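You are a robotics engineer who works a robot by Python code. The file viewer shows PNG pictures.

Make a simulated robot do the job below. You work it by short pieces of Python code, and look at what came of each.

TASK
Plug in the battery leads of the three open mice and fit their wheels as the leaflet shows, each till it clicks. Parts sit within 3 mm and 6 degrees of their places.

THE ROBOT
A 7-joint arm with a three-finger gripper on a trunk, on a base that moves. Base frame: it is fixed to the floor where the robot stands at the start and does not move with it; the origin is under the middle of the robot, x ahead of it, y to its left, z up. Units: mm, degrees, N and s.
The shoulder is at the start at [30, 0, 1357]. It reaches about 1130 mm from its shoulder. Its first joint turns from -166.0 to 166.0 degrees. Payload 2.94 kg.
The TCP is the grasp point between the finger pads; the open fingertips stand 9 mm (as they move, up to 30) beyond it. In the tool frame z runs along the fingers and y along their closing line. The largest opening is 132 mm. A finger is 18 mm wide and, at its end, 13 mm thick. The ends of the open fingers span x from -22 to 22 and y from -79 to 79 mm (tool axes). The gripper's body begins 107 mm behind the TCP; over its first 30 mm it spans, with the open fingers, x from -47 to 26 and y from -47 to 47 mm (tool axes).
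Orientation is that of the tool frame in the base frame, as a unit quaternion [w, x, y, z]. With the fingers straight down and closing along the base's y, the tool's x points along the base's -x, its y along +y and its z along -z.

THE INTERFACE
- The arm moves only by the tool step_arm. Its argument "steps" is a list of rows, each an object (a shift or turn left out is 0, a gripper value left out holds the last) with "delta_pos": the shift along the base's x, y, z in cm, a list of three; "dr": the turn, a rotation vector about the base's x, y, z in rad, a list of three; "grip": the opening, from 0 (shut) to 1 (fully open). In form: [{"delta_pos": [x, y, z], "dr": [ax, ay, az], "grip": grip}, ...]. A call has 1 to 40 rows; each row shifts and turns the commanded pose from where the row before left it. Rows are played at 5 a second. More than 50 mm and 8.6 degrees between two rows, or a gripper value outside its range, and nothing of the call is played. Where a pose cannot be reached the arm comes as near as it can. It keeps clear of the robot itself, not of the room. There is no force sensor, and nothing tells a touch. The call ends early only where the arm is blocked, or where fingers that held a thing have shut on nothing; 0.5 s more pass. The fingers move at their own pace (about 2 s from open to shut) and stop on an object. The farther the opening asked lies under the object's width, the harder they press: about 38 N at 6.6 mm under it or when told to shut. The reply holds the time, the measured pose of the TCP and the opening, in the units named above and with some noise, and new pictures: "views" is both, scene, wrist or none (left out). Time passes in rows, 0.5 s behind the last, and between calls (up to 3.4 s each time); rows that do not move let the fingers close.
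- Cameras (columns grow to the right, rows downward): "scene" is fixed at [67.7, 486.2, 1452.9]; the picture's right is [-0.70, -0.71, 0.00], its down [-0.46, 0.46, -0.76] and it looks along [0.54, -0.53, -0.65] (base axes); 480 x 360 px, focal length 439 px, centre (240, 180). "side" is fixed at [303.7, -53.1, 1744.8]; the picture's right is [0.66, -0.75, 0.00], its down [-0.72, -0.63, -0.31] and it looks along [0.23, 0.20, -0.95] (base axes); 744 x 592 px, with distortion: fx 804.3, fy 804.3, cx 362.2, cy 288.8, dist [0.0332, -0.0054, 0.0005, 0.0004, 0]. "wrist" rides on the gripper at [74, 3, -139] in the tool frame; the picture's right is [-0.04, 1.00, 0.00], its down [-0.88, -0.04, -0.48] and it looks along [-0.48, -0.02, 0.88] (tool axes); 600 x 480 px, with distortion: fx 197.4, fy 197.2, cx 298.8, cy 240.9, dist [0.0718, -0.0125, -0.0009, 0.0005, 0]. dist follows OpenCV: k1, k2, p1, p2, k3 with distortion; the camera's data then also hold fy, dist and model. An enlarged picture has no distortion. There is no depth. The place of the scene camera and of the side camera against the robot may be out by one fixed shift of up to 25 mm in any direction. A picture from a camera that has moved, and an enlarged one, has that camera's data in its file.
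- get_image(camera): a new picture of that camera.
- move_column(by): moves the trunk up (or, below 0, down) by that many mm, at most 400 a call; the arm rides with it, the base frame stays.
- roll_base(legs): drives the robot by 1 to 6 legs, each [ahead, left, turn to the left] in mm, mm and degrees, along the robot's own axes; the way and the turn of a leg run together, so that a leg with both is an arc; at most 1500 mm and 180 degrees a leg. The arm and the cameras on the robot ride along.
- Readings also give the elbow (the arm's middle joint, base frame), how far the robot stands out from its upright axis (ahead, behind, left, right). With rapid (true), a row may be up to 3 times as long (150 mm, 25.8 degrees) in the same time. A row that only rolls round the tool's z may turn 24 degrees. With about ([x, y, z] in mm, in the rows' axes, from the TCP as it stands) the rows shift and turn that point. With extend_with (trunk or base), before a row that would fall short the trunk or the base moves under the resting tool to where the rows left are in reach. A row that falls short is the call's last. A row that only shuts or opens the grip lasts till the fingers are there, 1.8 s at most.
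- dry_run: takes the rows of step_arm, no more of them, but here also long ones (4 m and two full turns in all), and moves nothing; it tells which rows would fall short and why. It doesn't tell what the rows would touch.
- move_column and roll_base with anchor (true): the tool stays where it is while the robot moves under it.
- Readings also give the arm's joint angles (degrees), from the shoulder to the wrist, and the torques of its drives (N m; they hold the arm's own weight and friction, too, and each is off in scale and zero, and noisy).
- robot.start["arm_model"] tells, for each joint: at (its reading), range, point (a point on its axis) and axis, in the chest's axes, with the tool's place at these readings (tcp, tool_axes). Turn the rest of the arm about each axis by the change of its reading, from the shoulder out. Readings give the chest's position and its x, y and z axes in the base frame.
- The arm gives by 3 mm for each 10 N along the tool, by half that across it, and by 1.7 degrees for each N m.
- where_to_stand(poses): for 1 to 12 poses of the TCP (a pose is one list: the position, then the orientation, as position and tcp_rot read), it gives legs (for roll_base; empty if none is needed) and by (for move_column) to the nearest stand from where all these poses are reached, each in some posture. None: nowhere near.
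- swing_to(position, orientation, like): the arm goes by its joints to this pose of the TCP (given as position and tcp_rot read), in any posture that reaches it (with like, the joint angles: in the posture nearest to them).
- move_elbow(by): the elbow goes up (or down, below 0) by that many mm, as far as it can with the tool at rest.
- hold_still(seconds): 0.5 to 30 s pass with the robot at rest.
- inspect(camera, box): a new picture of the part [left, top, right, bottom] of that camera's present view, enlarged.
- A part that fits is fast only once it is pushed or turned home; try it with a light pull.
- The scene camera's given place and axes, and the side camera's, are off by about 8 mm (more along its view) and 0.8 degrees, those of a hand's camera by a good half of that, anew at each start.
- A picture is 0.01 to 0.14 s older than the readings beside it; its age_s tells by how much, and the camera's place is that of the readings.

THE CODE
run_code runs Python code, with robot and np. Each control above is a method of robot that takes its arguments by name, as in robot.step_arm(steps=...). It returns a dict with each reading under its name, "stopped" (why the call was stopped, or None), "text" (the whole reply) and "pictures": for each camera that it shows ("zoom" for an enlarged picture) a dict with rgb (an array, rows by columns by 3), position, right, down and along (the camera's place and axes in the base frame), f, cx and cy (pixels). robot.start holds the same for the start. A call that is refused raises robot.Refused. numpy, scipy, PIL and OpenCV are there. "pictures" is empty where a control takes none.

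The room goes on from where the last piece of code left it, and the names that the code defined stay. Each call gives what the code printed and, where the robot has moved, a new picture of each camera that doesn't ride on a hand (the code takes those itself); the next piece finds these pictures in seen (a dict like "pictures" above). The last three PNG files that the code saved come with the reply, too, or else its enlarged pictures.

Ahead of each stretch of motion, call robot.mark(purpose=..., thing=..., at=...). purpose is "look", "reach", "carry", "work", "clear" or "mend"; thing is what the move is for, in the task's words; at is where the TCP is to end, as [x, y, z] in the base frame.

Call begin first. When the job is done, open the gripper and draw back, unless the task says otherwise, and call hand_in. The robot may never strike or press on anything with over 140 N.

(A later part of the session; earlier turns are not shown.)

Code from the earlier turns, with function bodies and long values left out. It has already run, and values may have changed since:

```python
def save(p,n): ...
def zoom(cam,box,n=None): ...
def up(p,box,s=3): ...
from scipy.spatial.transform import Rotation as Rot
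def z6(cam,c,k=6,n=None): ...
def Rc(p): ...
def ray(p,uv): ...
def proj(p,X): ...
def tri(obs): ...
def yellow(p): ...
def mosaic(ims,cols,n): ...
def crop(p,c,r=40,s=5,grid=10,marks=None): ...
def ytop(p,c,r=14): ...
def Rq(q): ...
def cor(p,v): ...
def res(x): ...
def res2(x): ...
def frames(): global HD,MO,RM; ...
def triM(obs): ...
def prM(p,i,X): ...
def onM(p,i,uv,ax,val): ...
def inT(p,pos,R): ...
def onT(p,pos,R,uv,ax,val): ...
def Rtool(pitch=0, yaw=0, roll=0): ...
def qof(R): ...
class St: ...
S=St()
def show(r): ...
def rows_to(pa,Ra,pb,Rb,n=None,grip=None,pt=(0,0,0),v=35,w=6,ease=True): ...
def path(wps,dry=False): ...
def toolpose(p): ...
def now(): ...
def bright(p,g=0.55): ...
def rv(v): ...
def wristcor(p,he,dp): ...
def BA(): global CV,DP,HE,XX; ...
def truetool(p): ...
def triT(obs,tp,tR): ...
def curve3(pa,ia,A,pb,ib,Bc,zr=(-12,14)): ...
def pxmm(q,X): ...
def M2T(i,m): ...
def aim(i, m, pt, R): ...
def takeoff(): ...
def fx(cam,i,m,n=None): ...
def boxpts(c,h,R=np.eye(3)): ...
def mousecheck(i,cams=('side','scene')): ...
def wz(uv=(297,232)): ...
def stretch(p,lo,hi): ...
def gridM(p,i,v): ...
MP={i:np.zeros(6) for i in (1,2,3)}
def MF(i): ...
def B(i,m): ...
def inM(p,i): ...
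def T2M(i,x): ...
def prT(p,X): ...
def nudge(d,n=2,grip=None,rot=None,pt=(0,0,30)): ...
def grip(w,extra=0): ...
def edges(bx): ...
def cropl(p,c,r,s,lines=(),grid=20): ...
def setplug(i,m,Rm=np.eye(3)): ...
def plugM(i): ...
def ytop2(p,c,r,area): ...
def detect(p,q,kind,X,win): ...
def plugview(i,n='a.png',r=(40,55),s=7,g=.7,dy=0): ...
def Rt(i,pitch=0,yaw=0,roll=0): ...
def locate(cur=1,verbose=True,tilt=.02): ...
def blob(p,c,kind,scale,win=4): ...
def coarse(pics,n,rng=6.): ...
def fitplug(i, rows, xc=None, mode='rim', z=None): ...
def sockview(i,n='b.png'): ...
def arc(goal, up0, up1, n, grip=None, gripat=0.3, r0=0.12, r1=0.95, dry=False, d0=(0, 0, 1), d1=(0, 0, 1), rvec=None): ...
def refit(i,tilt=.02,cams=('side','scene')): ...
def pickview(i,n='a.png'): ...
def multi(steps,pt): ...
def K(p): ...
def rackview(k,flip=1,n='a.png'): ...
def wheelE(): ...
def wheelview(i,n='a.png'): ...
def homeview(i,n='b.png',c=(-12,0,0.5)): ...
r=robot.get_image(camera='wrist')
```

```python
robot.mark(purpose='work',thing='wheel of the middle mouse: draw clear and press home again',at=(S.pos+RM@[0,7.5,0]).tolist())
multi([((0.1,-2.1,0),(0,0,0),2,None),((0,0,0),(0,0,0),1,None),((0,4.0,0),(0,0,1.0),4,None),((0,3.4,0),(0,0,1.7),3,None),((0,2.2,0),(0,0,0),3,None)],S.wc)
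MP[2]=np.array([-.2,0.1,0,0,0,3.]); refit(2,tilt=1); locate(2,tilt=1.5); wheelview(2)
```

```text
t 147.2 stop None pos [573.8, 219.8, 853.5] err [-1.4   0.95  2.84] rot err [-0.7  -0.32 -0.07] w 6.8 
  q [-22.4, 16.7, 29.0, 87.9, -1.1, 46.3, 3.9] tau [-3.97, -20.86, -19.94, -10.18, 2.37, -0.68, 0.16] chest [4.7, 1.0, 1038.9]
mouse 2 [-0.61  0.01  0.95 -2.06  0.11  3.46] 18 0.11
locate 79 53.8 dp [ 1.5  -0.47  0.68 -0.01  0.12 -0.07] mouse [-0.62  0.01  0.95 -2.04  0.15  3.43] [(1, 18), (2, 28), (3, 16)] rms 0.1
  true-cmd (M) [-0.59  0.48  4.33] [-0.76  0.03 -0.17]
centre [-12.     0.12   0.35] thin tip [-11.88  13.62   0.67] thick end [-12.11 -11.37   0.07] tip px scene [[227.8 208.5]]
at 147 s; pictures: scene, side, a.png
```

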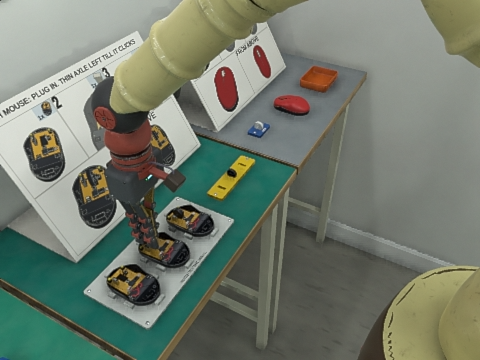

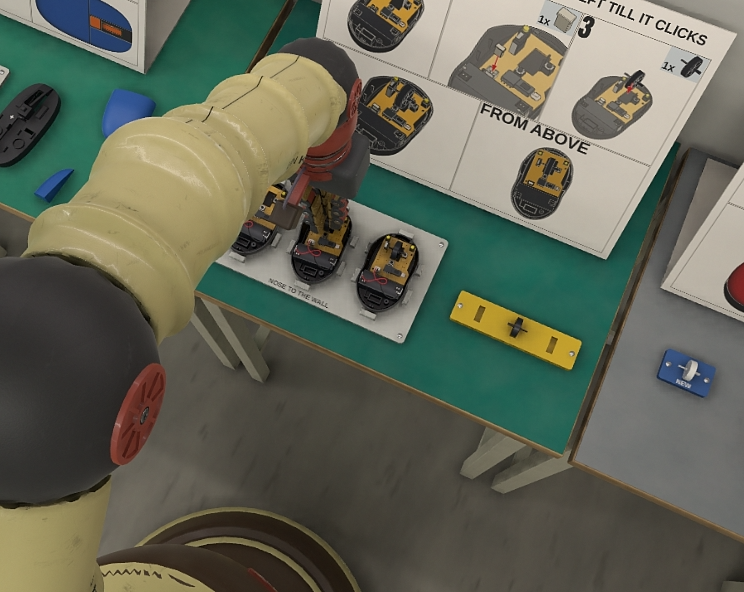

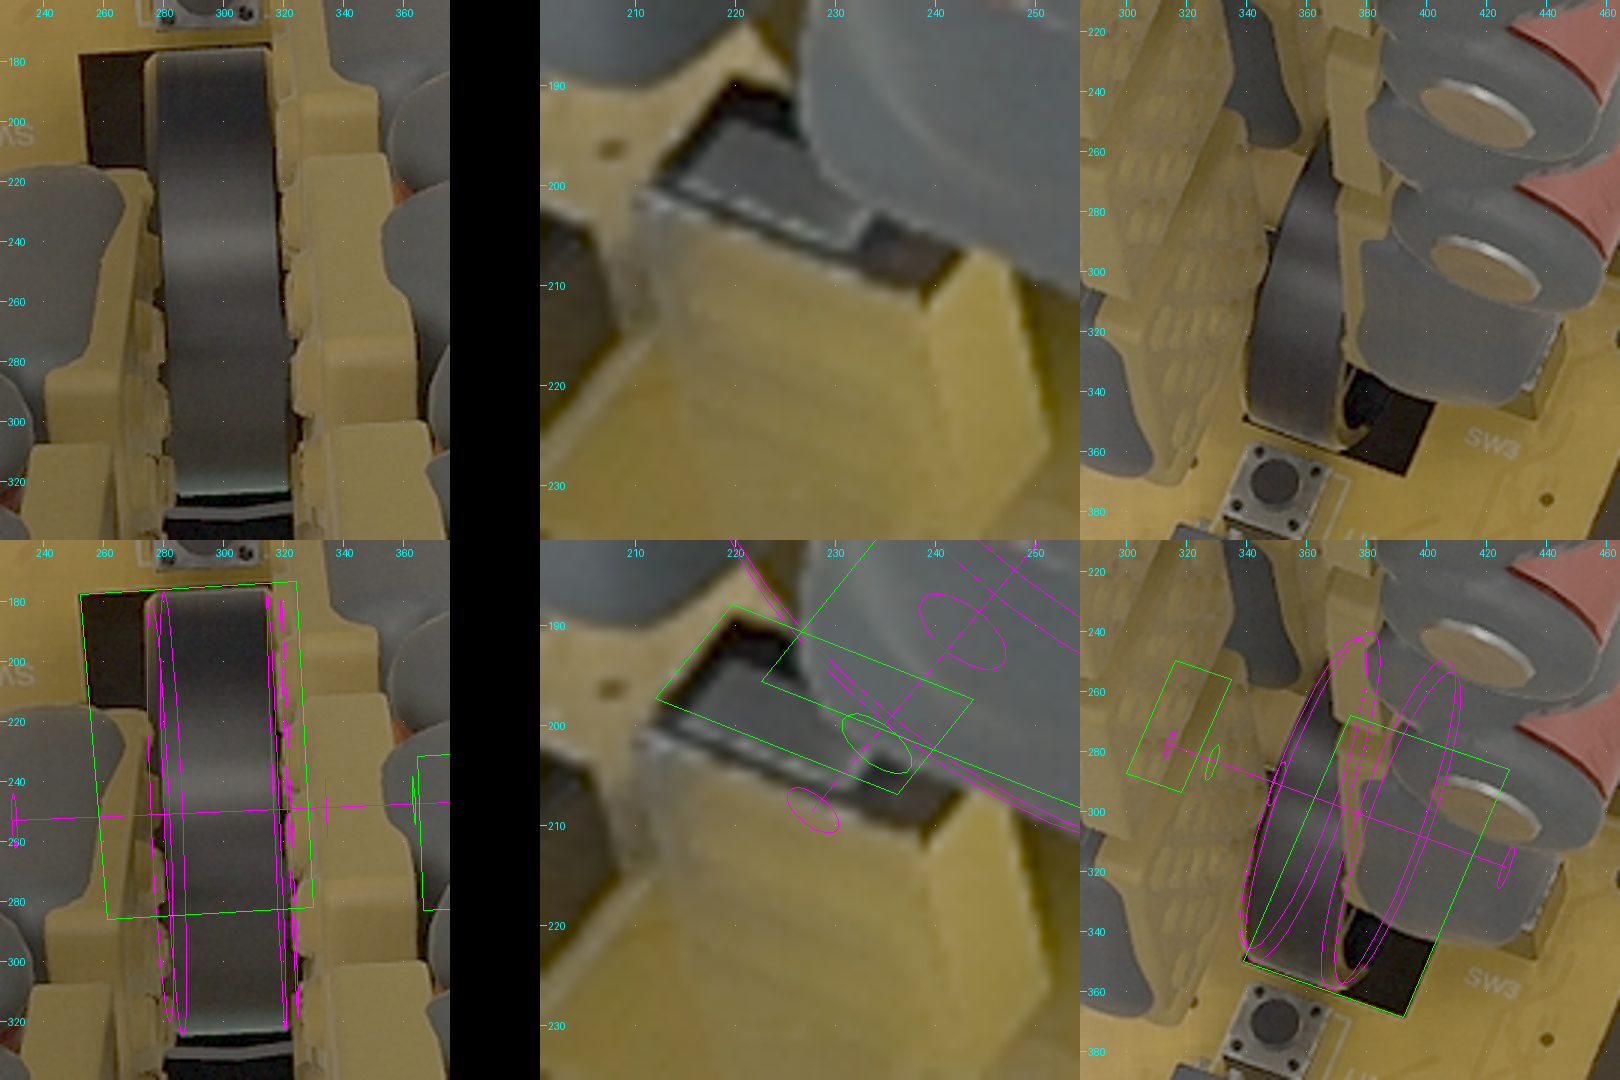

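```python
robot.mark(purpose='work',thing='wheel of the middle mouse: light pull',at=(S.pos+RM@[0,-7.3,0]).tolist())
multi([((0,-4.0,0.1),(0,0,-.5),3,None),((0,-3.3,0.2),(0,0,-2.2),4,None)],S.wc)
MP[2]=np.array([-.7,-.75,0,0,0,0.2]); refit(2,tilt=.5); locate(2,tilt=1); wheelview(2)
```

```text
t 148.9 stop None pos [574.1, 216.2, 852.9] err [-3.14  4.38  1.94] rot err [-0.08  0.13 -0.16] w 6.8 
  q [-21.4, 16.8, 29.0, 87.9, 0.2, 46.3, 4.7] tau [1.51, -22.88, -20.56, -9.97, 0.41, -0.4, 0.13] chest [5.4, 2.7, 1038.9]
mouse 2 [-0.1  -0.57  0.04 -0.06  0.06  0.57] 17 0.08
locate 80 54.3 dp [ 1.42 -0.01  1.58  0.05  0.04 -0.04] mouse [-0.12 -0.57  0.03 -0.03  0.09  0.55] [(1, 18), (2, 27), (3, 17)] rms 0.09
  true-cmd (M) [-0.35  3.83  3.37] [ 0.06  0.22 -0.15]
centre [-12.36  -1.35   0.54] thin tip [-12.28  12.15   0.58] thick end [-12.43 -12.85   0.5 ] tip px scene [[227.5 206.2]]
at 149 s; pictures: scene, side, a.png
```

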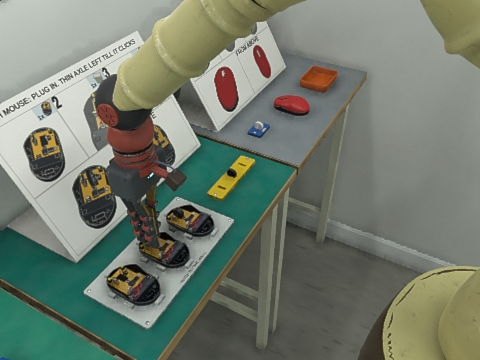

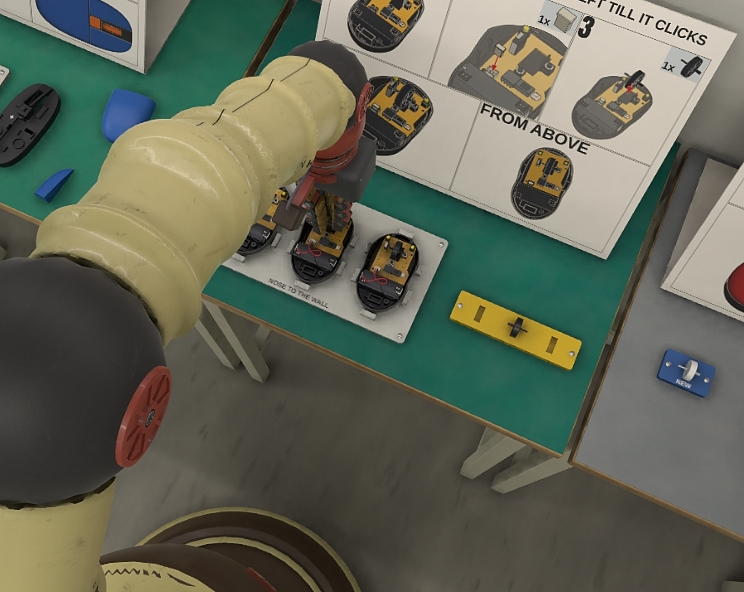

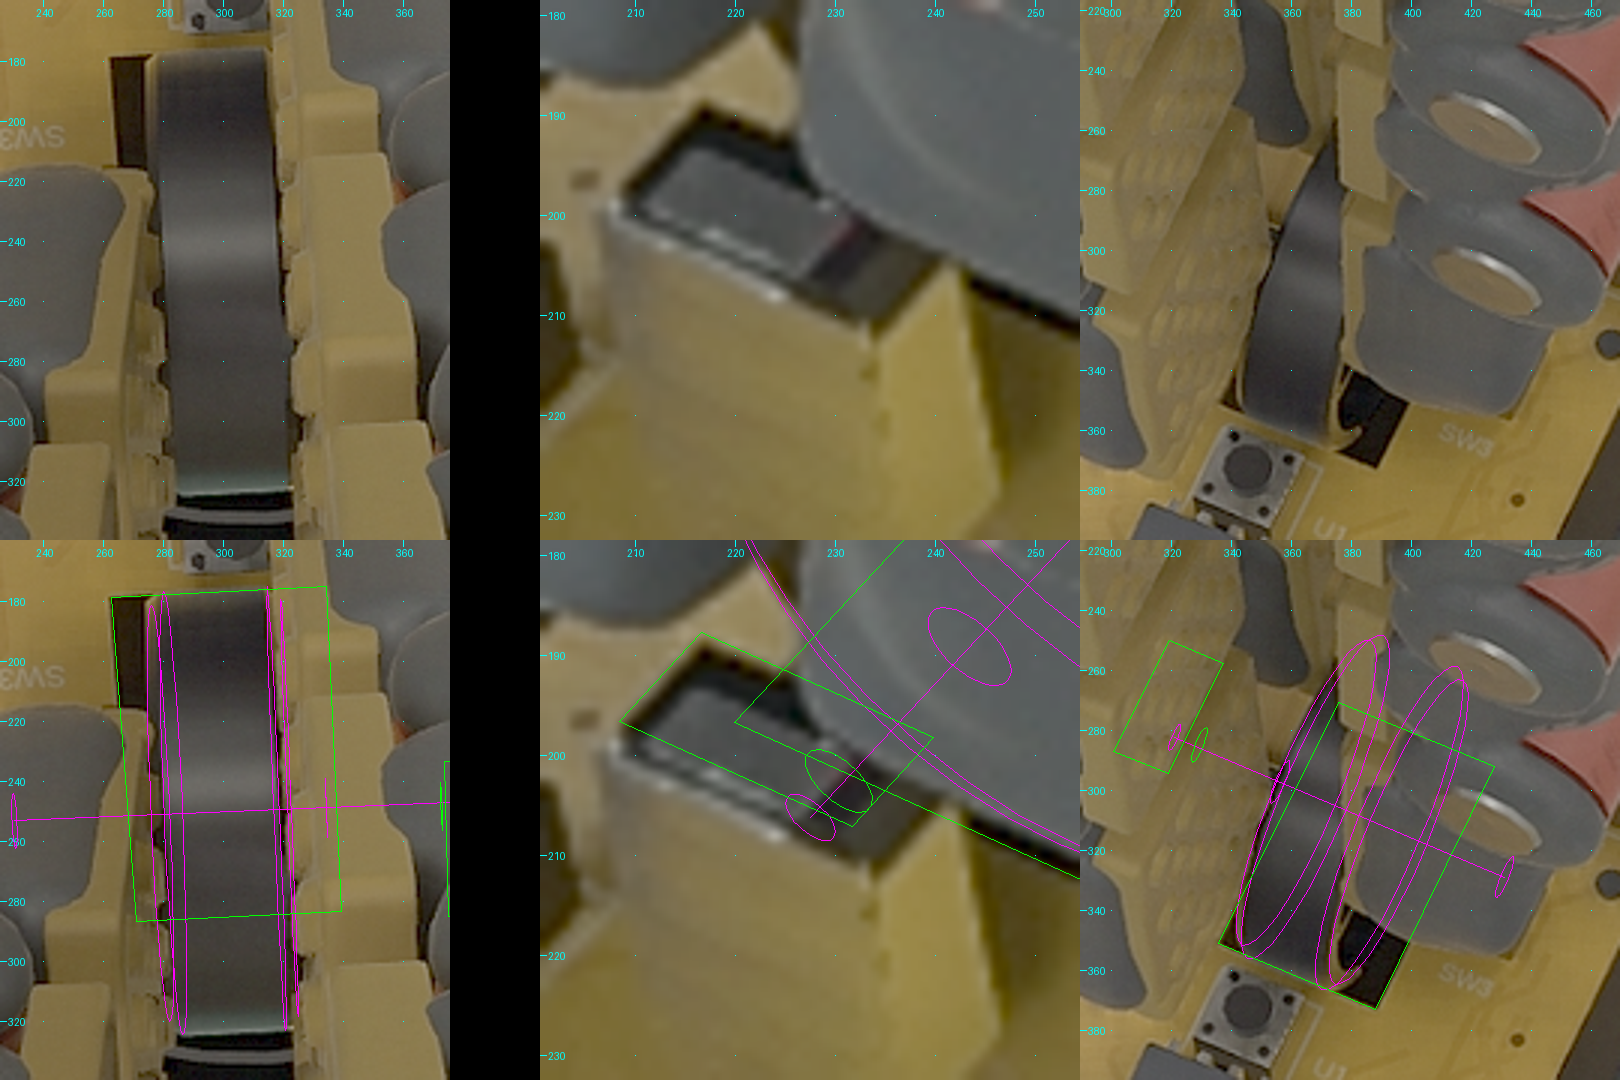

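```python
robot.mark(purpose='work',thing='wheel of the middle mouse: lift clear, as the pull freed it',at=(S.pos+RM@[0,-2.1,21]).tolist())
multi([((0.25,-2.15,0.1),(0,0,0),3,None),((0,0,2.2),(0,0,0),2,None)],S.wc)
MP[2][2:5]=0; refit(2,tilt=1); locate(2,tilt=1.5); wheelview(2)
```

```text
t 150.3 stop None pos [575.2, 212.4, 854.8] err [-2.88  2.58  1.54] rot err [-0.08  0.13 -0.05] w 6.8 
  q [-21.1, 16.6, 28.9, 87.9, 0.2, 46.5, 4.5] tau [1.77, -22.33, -21.07, -10.47, 0.44, -0.28, 0.14] chest [5.3, 2.6, 1038.9]
mouse 2 [ 0.06 -0.83  0.04 -0.09  0.03  0.24] 18 0.09
locate 81 58.3 dp [ 1.62  0.11  0.21 -0.    0.08 -0.11] mouse [ 0.04 -0.82  0.07 -0.1   0.13  0.22] [(1, 18), (2, 33), (3, 16)] rms 0.08
  true-cmd (M) [-0.3   3.5   2.73] [ 0.05  0.25 -0.13]
centre [-12.24  -3.43   2.17] thin tip [-12.25  10.07   2.23] thick end [-12.24 -14.93   2.12] tip px scene [[231.1 197.1]]
at 150 s; pictures: scene, side, a.png
```

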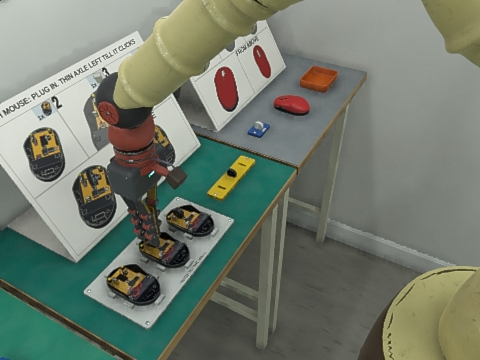

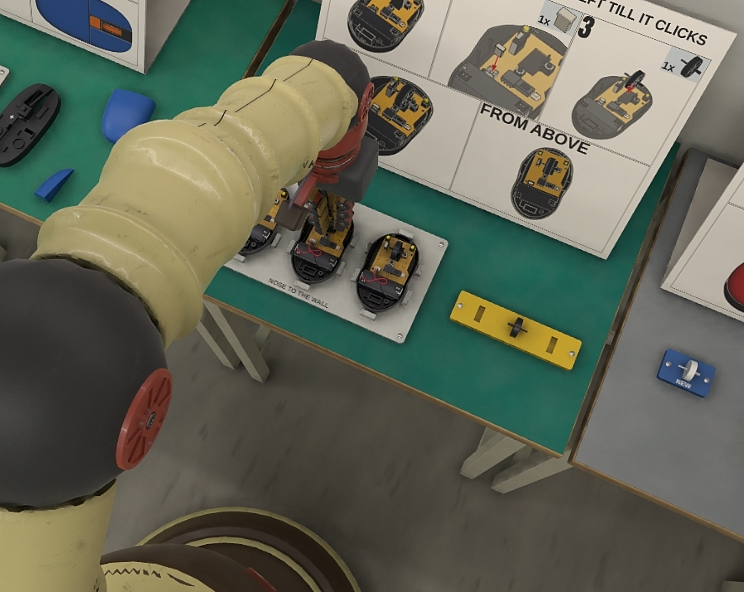

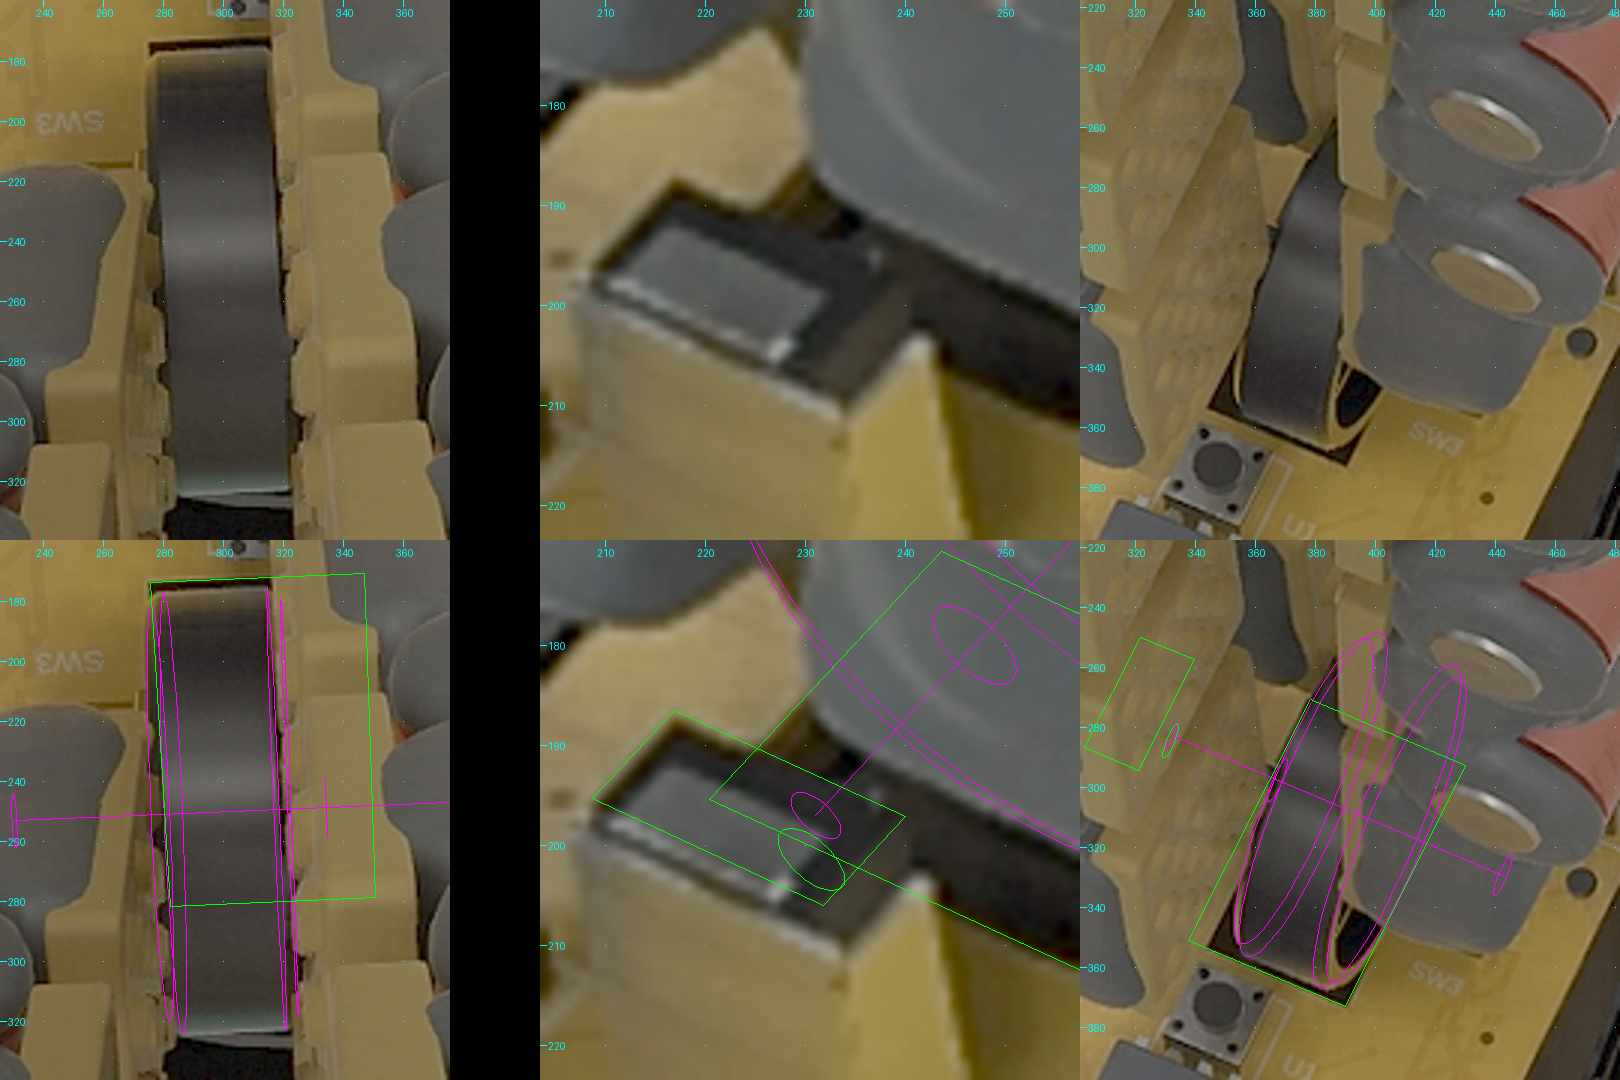

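```python
multi([((0.15,0.25,4),(0,0,0),2,None),((0,0,8),(0,0,0),2,None),((0,0.3,11),(0,0,0),2,None)],S.wc)
MP[2][2:5]=0; refit(2,tilt=1); locate(2); wheelview(2)
save(S.wsc,'b.png'); save(S.wsd,'c.png')
```

```text
t 151.9 stop None pos [577.3, 212.1, 878.4] err [-0.77  1.71  2.14] rot err [ 0.03  0.15 -0.05] w 6.8 
  q [-21.1, 15.4, 27.8, 87.8, 0.2, 49.1, 4.5] tau [1.1, -22.23, -20.99, -10.97, 0.31, -0.34, 0.19] chest [5.3, 2.6, 1038.9]
mouse 2 [ 0.05 -0.37  0.07 -0.14  0.07 -1.38] 20 0.07
locate 82 62.3 dp [ 1.55 -0.54  1.92 -0.04  0.    0.01] mouse [ 0.06 -0.38  0.01 -0.   -0.   -1.35] [(1, 19), (2, 37), (3, 17)] rms 0.08
  true-cmd (M) [-0.07  2.89  3.84] [ 0.05  0.18 -0.13]
centre [-11.75  -3.08  26.28] thin tip [-12.13  10.42  26.32] thick end [-11.43 -14.57  26.26] tip px scene [[219.4 144.1]]
at 152 s; pictures: scene, side, a.png, b.png, c.png
```

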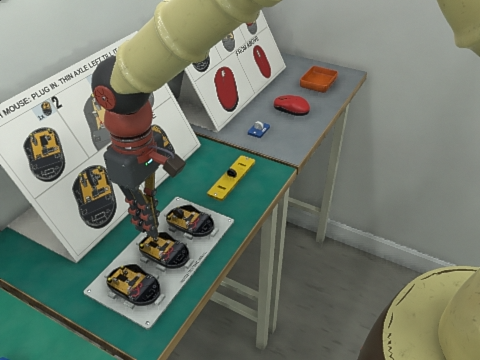

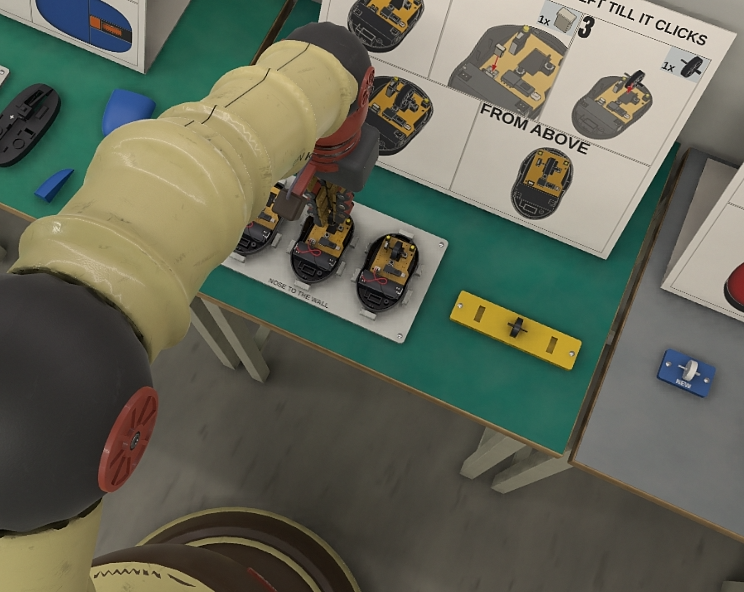

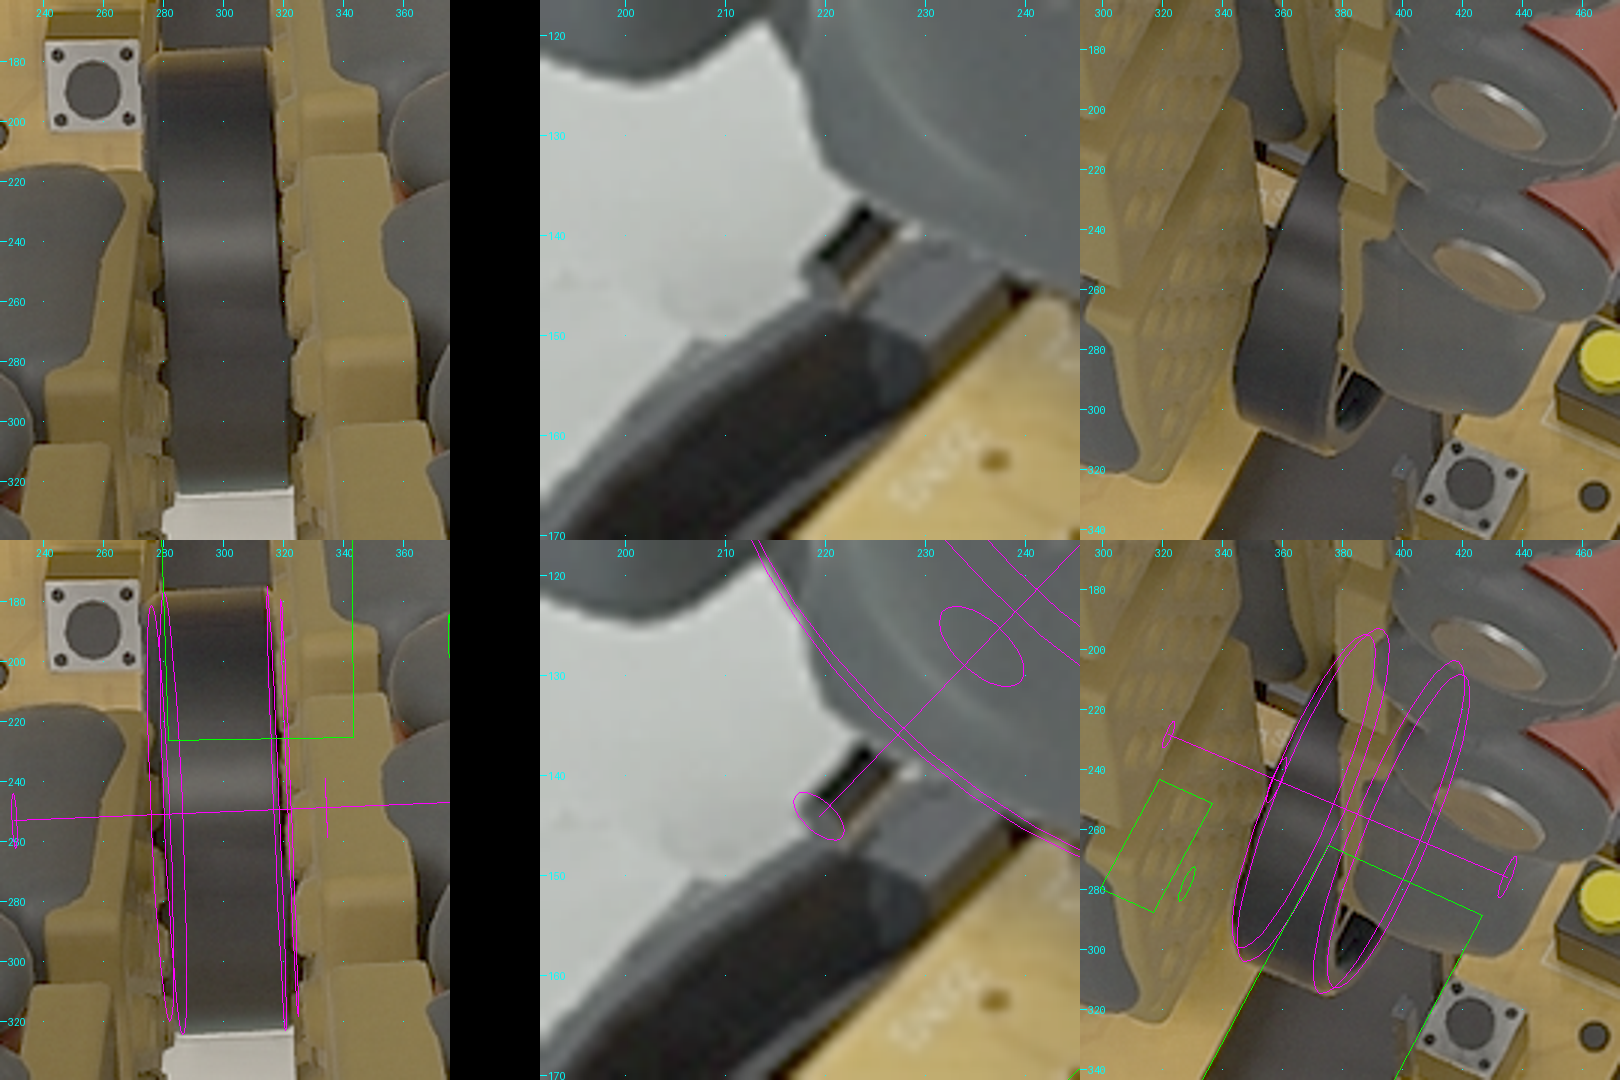

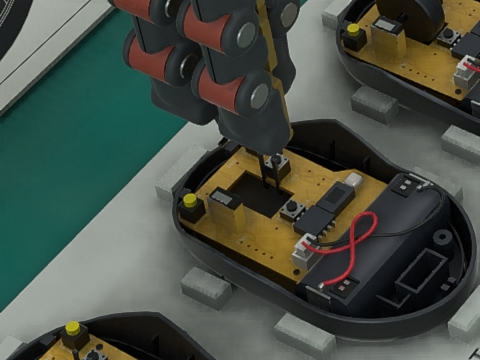

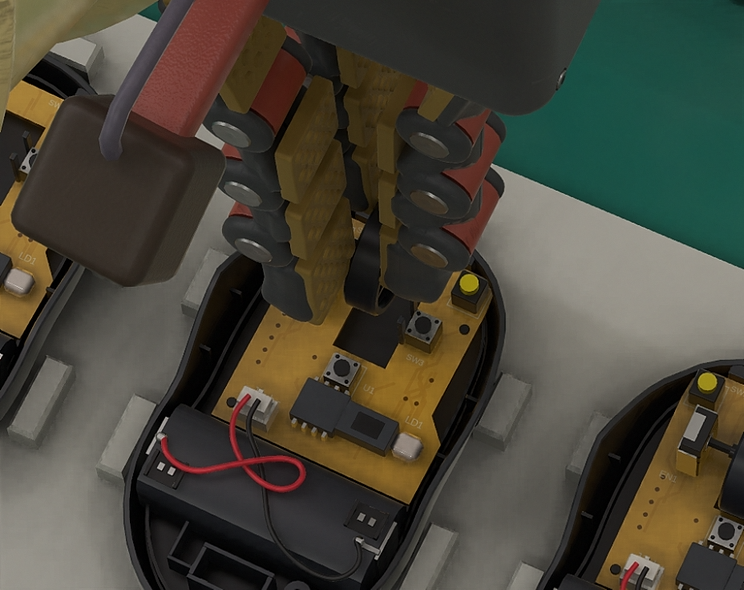

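```python
takeoff(); S.off=RM@[-0.35,3.5,3.1]
robot.mark(purpose='carry',thing='wheel for the middle mouse',at=aim(2,(-12,-3.4,.5),S.wc,Rt(2,0))['p'].tolist())
path([aim(2,(-12,-2.7,13.5),S.wc,Rt(2,0,.5))|dict(n=3,ease=False),aim(2,(-12,-3.6,7.3),S.wc,Rt(2,0,.3))|dict(n=4,ease=False)])
locate(2); wheelview(2)
```

```text
t 153.5 stop None pos [575.7, 212.3, 860.2] err [-2.42  2.97  2.18] rot err [ 0.03 -0.04  0.21] w 6.8 
  q [-21.1, 16.0, 28.9, 88.3, 0.0, 46.4, 5.6] tau [3.13, -21.81, -20.94, -10.64, -0.17, -0.27, 0.17] chest [5.2, 2.9, 1038.9]
locate 83 47.1 dp [ 2.2   0.32 -0.34 -0.02  0.05 -0.13] mouse [ 0.86  0.08  0.01 -0.   -0.   -3.36] [(1, 18), (2, 31), (3, 16)] rms 0.09
  true-cmd (M) [-0.68  3.31  3.46] [0.02 0.11 0.12]
centre [-13.    -3.26   7.66] thin tip [-13.6   10.23   7.66] thick end [-12.48 -14.75   7.67] tip px scene [[230.1 183.7]]
at 153 s; pictures: scene, side, a.png
```

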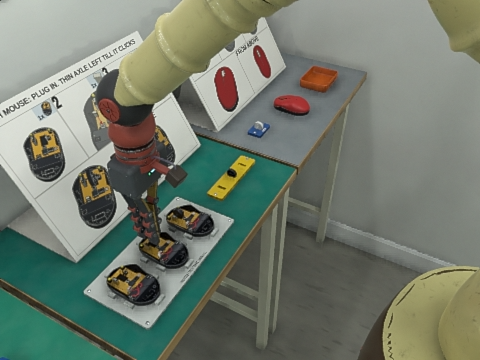

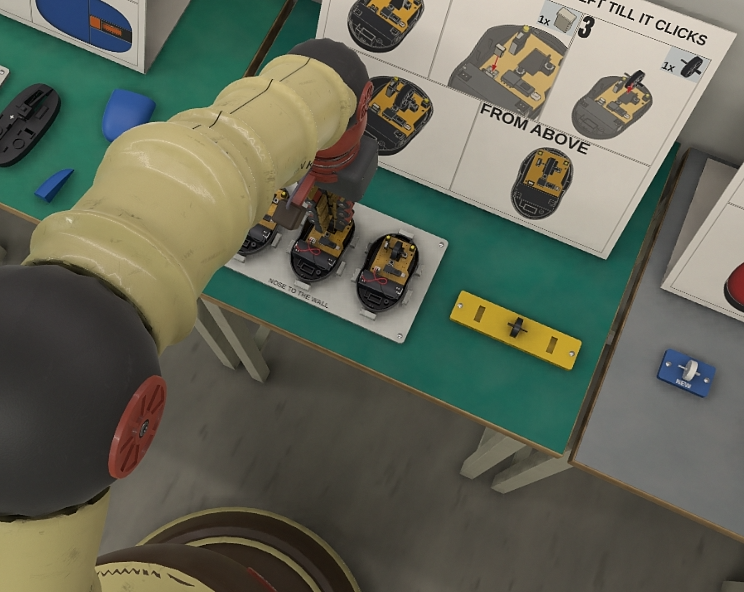

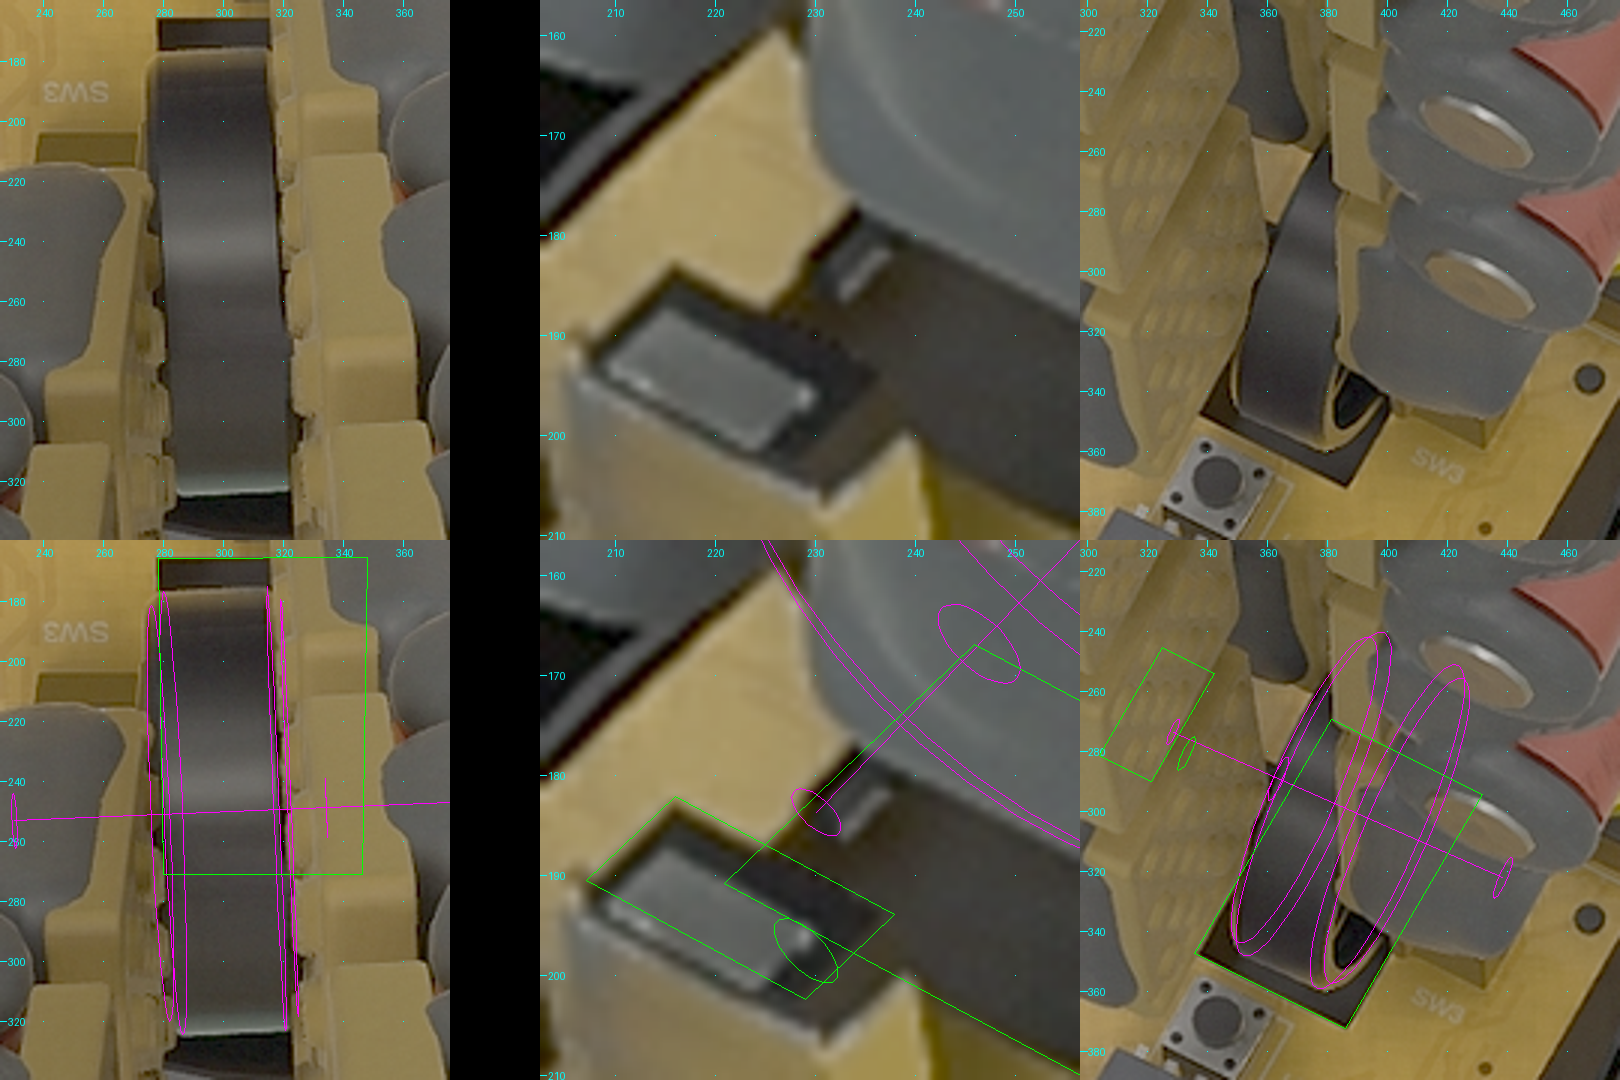

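```python
takeoff(); path([aim(2,(-12.1,-3.05,6.6),S.wc,Rt(2,0,.6))|dict(n=2,ease=False),aim(2,(-12.05,-3.0,4.6),S.wc,Rt(2,0,.4))|dict(n=2,ease=False)])
locate(2); wheelview(2)
```

```text
t 154.5 stop None pos [574.7, 212.4, 857.2] err [-4.33  2.62  2.24] rot err [-0.32 -0.16  0.06] w 6.8 
  q [-21.4, 16.3, 29.0, 88.1, -0.6, 46.2, 8.6] tau [1.05, -23.27, -20.65, -10.32, 0.25, -0.5, 0.15] chest [5.4, 2.6, 1038.9]
locate 84 58.3 dp [ 2.88  0.06  1.34 -0.02 -0.   -0.02] mouse [ 0.85  0.1   0.01 -0.   -0.   -3.47] [(1, 18), (2, 33), (3, 17)] rms 0.11
  true-cmd (M) [-0.73  3.07  3.55] [-0.36 -0.01 -0.05]
centre [-12.05  -3.25   4.69] thin tip [-12.14  10.25   4.6 ] thick end [-11.98 -14.75   4.76] tip px scene [[227.9 188.3]]
at 155 s; pictures: scene, side, a.png
```

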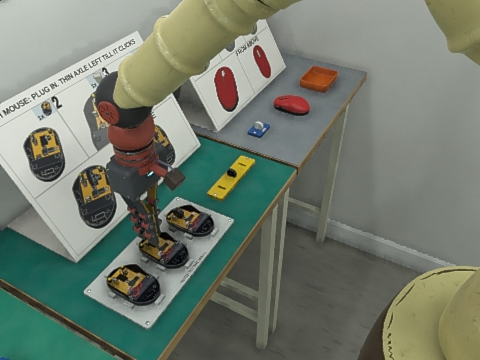

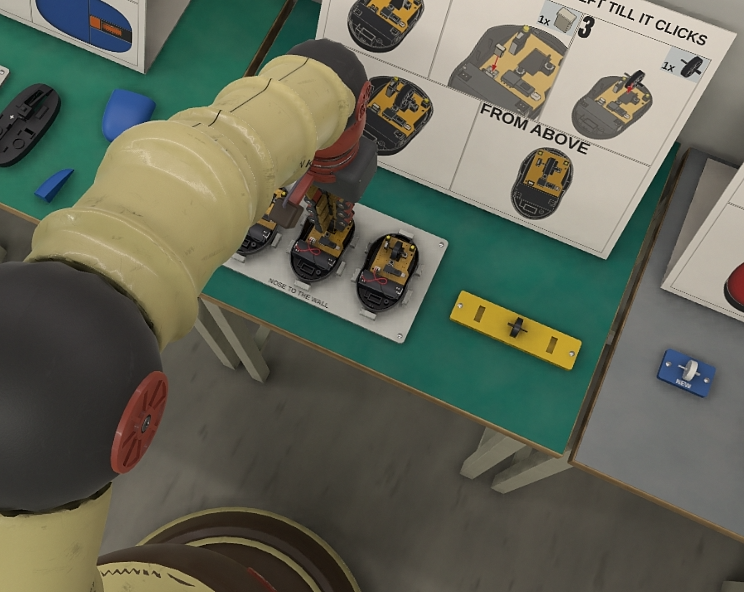

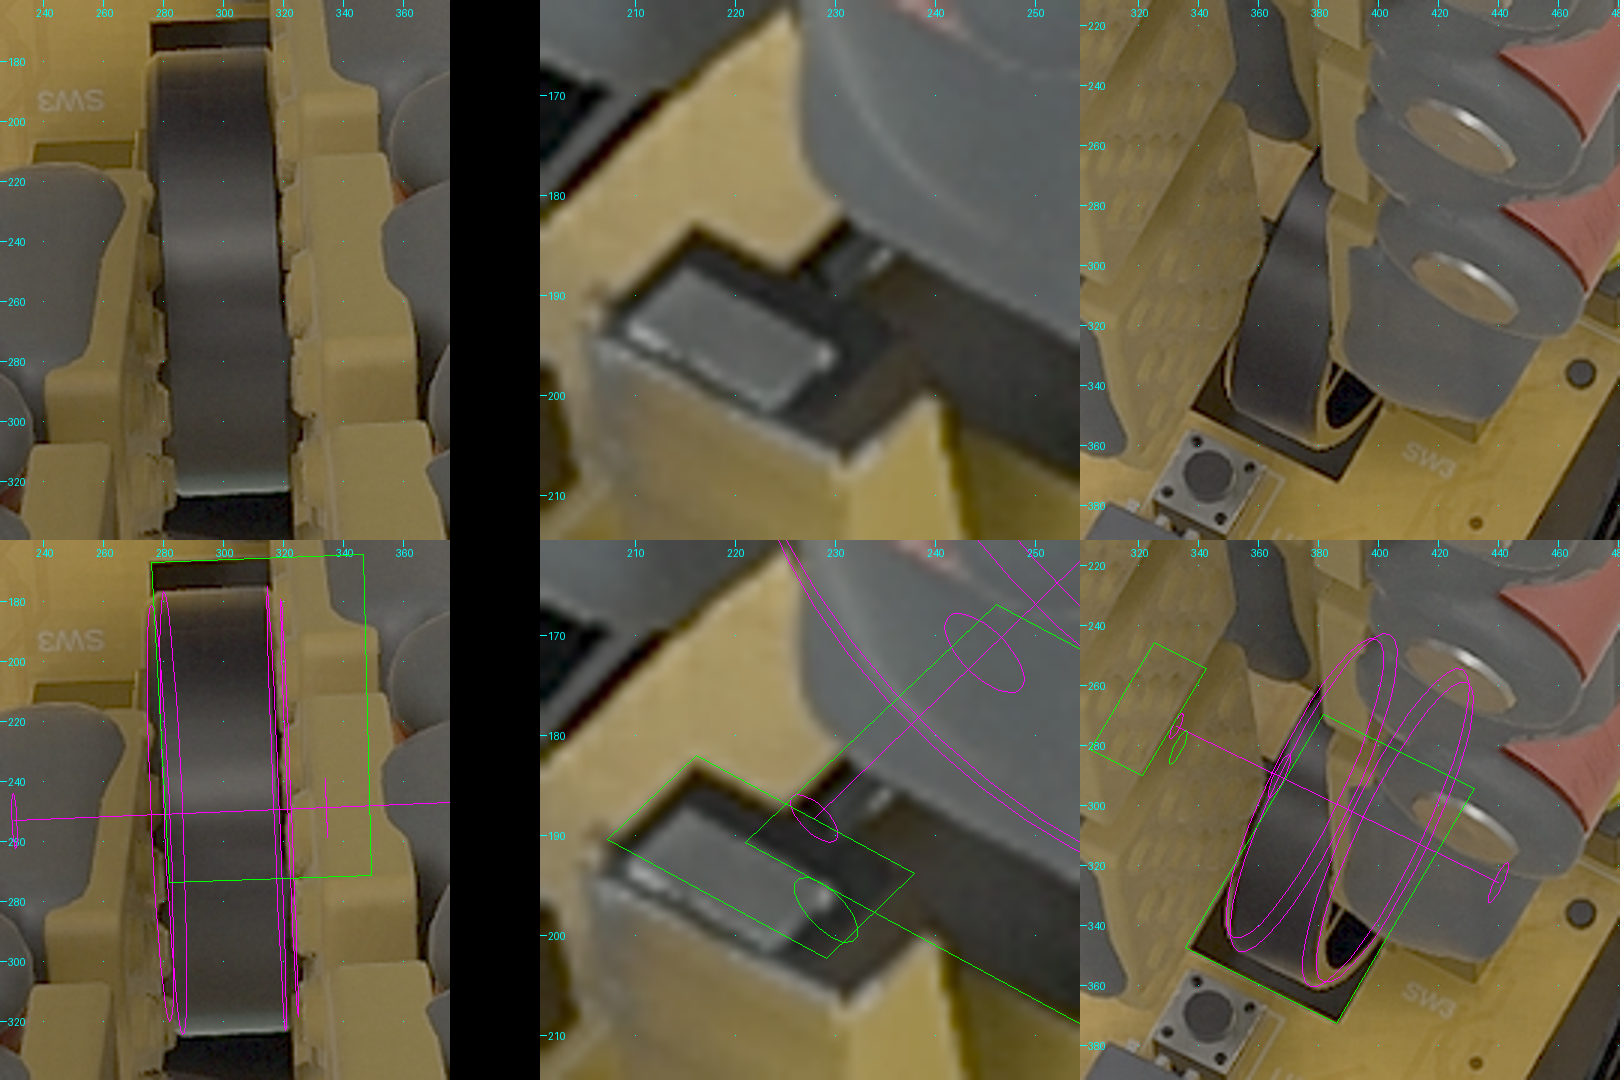

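```python
takeoff(); path([aim(2,(-12.05,-3.05,0.35),S.wc,Rt(2,0,.3))|dict(n=4)])
locate(2); wheelview(2)
```

```text
t 155.7 stop None pos [576.5, 212.2, 852.8] err [-2.64  2.49  2.18] rot err [-0.46 -0.13 -0.  ] w 6.8 
  q [-21.1, 16.7, 29.1, 87.9, 0.0, 46.1, 7.9] tau [1.53, -22.67, -20.76, -10.37, 0.43, -0.34, 0.11] chest [5.4, 2.6, 1038.9]
locate 85 58.2 dp [ 1.27 -0.76  1.67  0.04 -0.02 -0.14] mouse [ 0.82  0.02  0.01 -0.   -0.   -3.15] [(1, 19), (2, 33), (3, 18)] rms 0.12
  true-cmd (M) [-0.85  2.8   3.6 ] [-0.36  0.13  0.02]
centre [-12.16  -3.45   0.4 ] thin tip [-12.17  10.05   0.4 ] thick end [-12.15 -14.95   0.4 ] tip px scene [[230.3 197.2]]
at 156 s; pictures: scene, side, a.png
```

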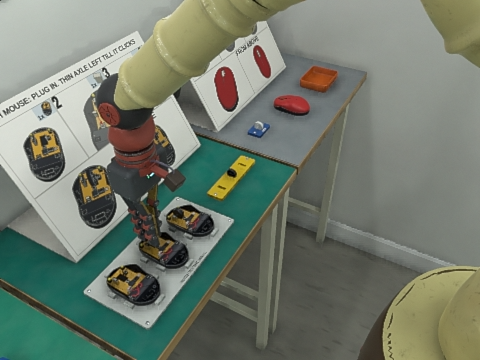

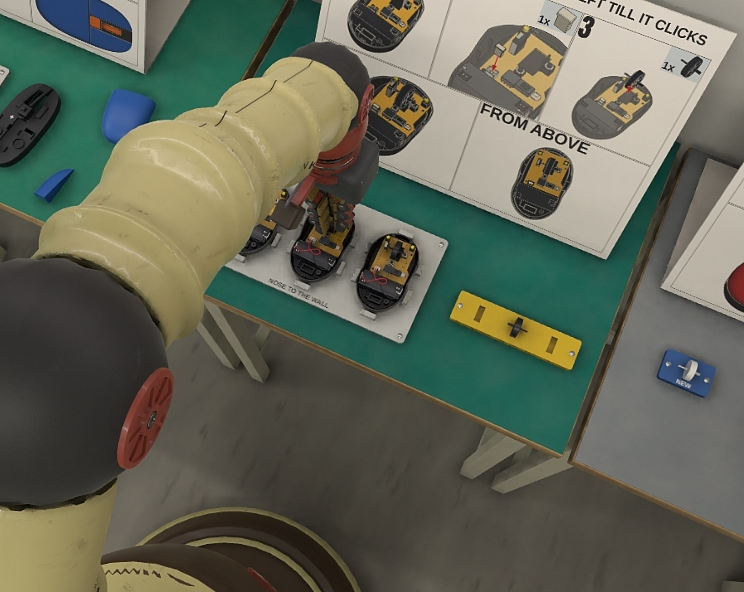

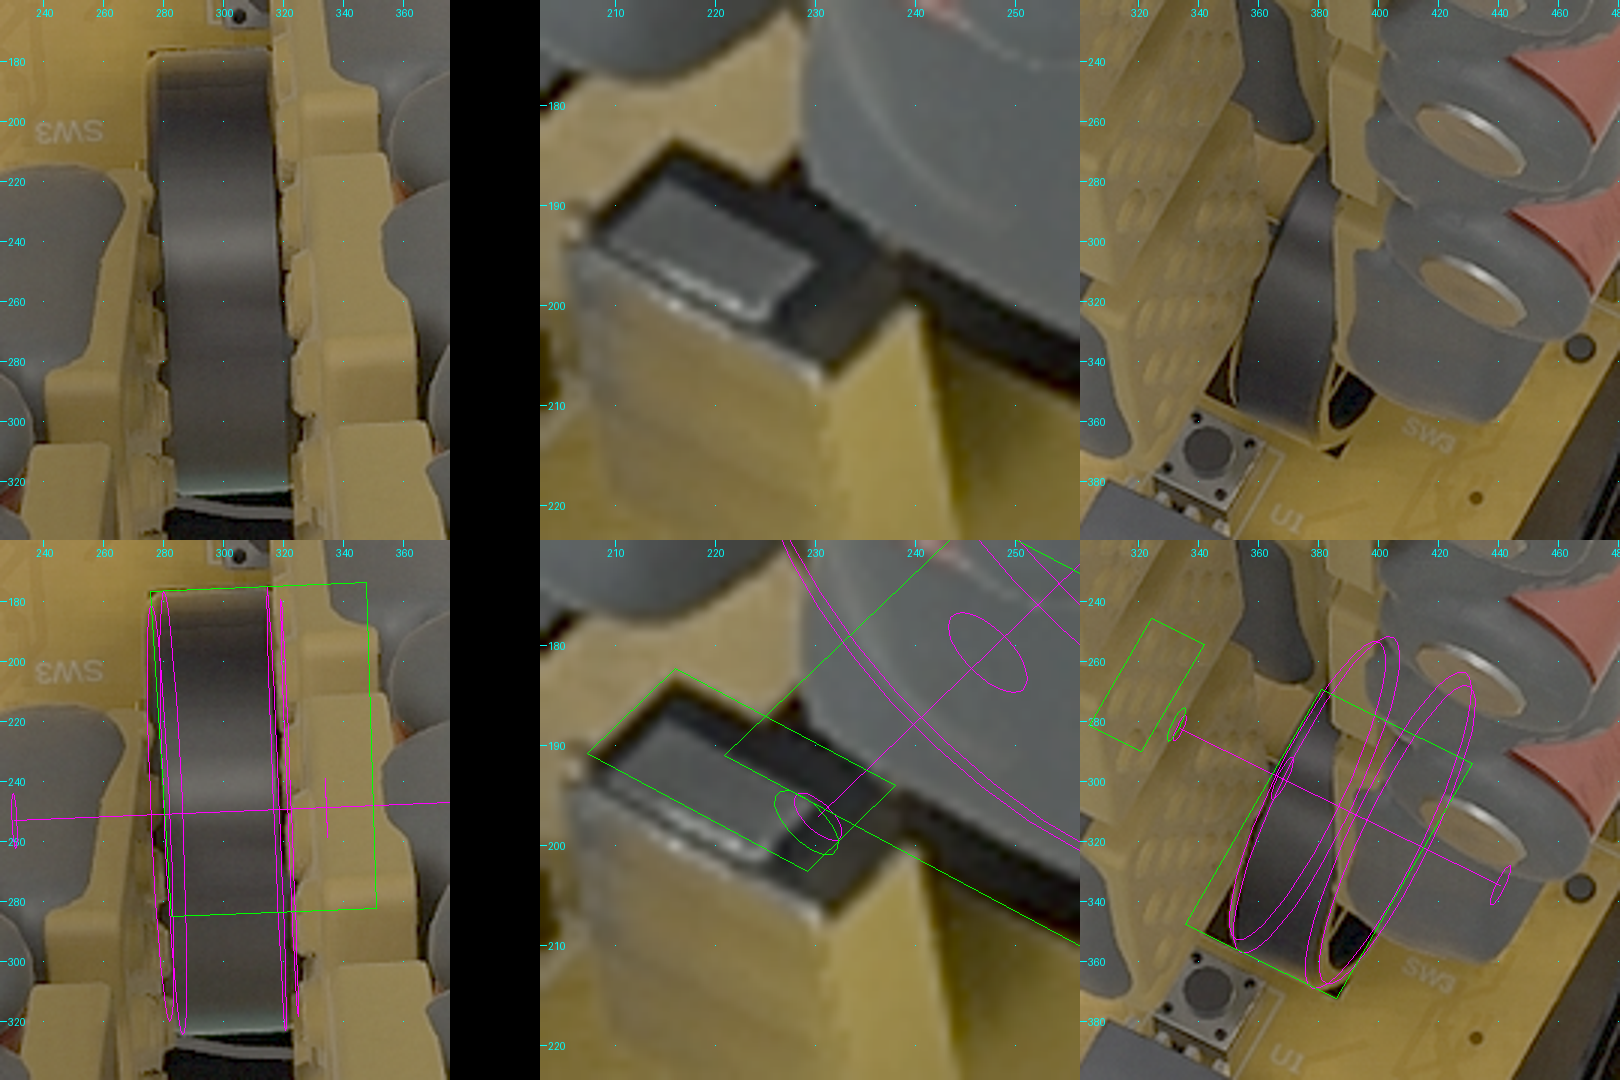

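```python
keep=MP[2].copy(); MP[2]=np.array([0,0,0,0,0,3.0]); S.off=RM@[-.5,2.4,3.7]; S.oR=np.eye(3)
g=aim(2,(-12,0.1,.35),S.wc,Rt(2,0)); MP[2]=keep
d=RM.T@(g['p']+g['R']@S.wc-S.pos-S.R@S.wc); w=RM.T@np.degrees(Rot.from_matrix(g['R']@S.R.T).as_rotvec()); print(d,w)
robot.mark(purpose='work',thing='wheel of the middle mouse: press home to the left',at=(g['p']+RM@[0,2.5,0]).tolist())
multi([((0.1,2.5,0),(0,0,.5),3,None),(d-[0.1,2.5,0],(0,0,w[2]-.5),5,None)],S.wc)
MP[2]=np.array([0,0.1,0,0,0,3.]); refit(2,tilt=1); locate(2,tilt=1.5); wheelview(2)
```

```text
[-0.833  7.091 -0.157] [-0.361 -0.034  6.122]
t 157.6 stop None pos [573.7, 217.7, 853.3] err [-2.69  1.36  2.84] rot err [-0.24 -0.02 -0.22] w 6.8 
  q [-21.8, 16.7, 29.1, 87.8, 0.1, 46.2, 2.7] tau [-0.77, -20.88, -19.81, -9.72, 1.17, -0.2, 0.26] chest [5.4, 2.2, 1039.0]
mouse 2 [ 0.15  0.13  0.42 -0.86  0.14  2.72] 16 0.09
locate 86 54.1 dp [ 0.75  0.43  1.76 -0.09 -0.01 -0.11] mouse [ 0.13  0.13  0.43 -0.84  0.16  2.7 ] [(1, 18), (2, 28), (3, 17)] rms 0.11
  true-cmd (M) [-0.33  2.51  4.03] [-0.31  0.14 -0.3 ]
centre [-12.     0.08   0.35] thin tip [-12.    13.58   0.56] thick end [-12.   -11.42   0.17] tip px scene [[226.8 207.2]]
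at 158 s; pictures: scene, side, a.png
```

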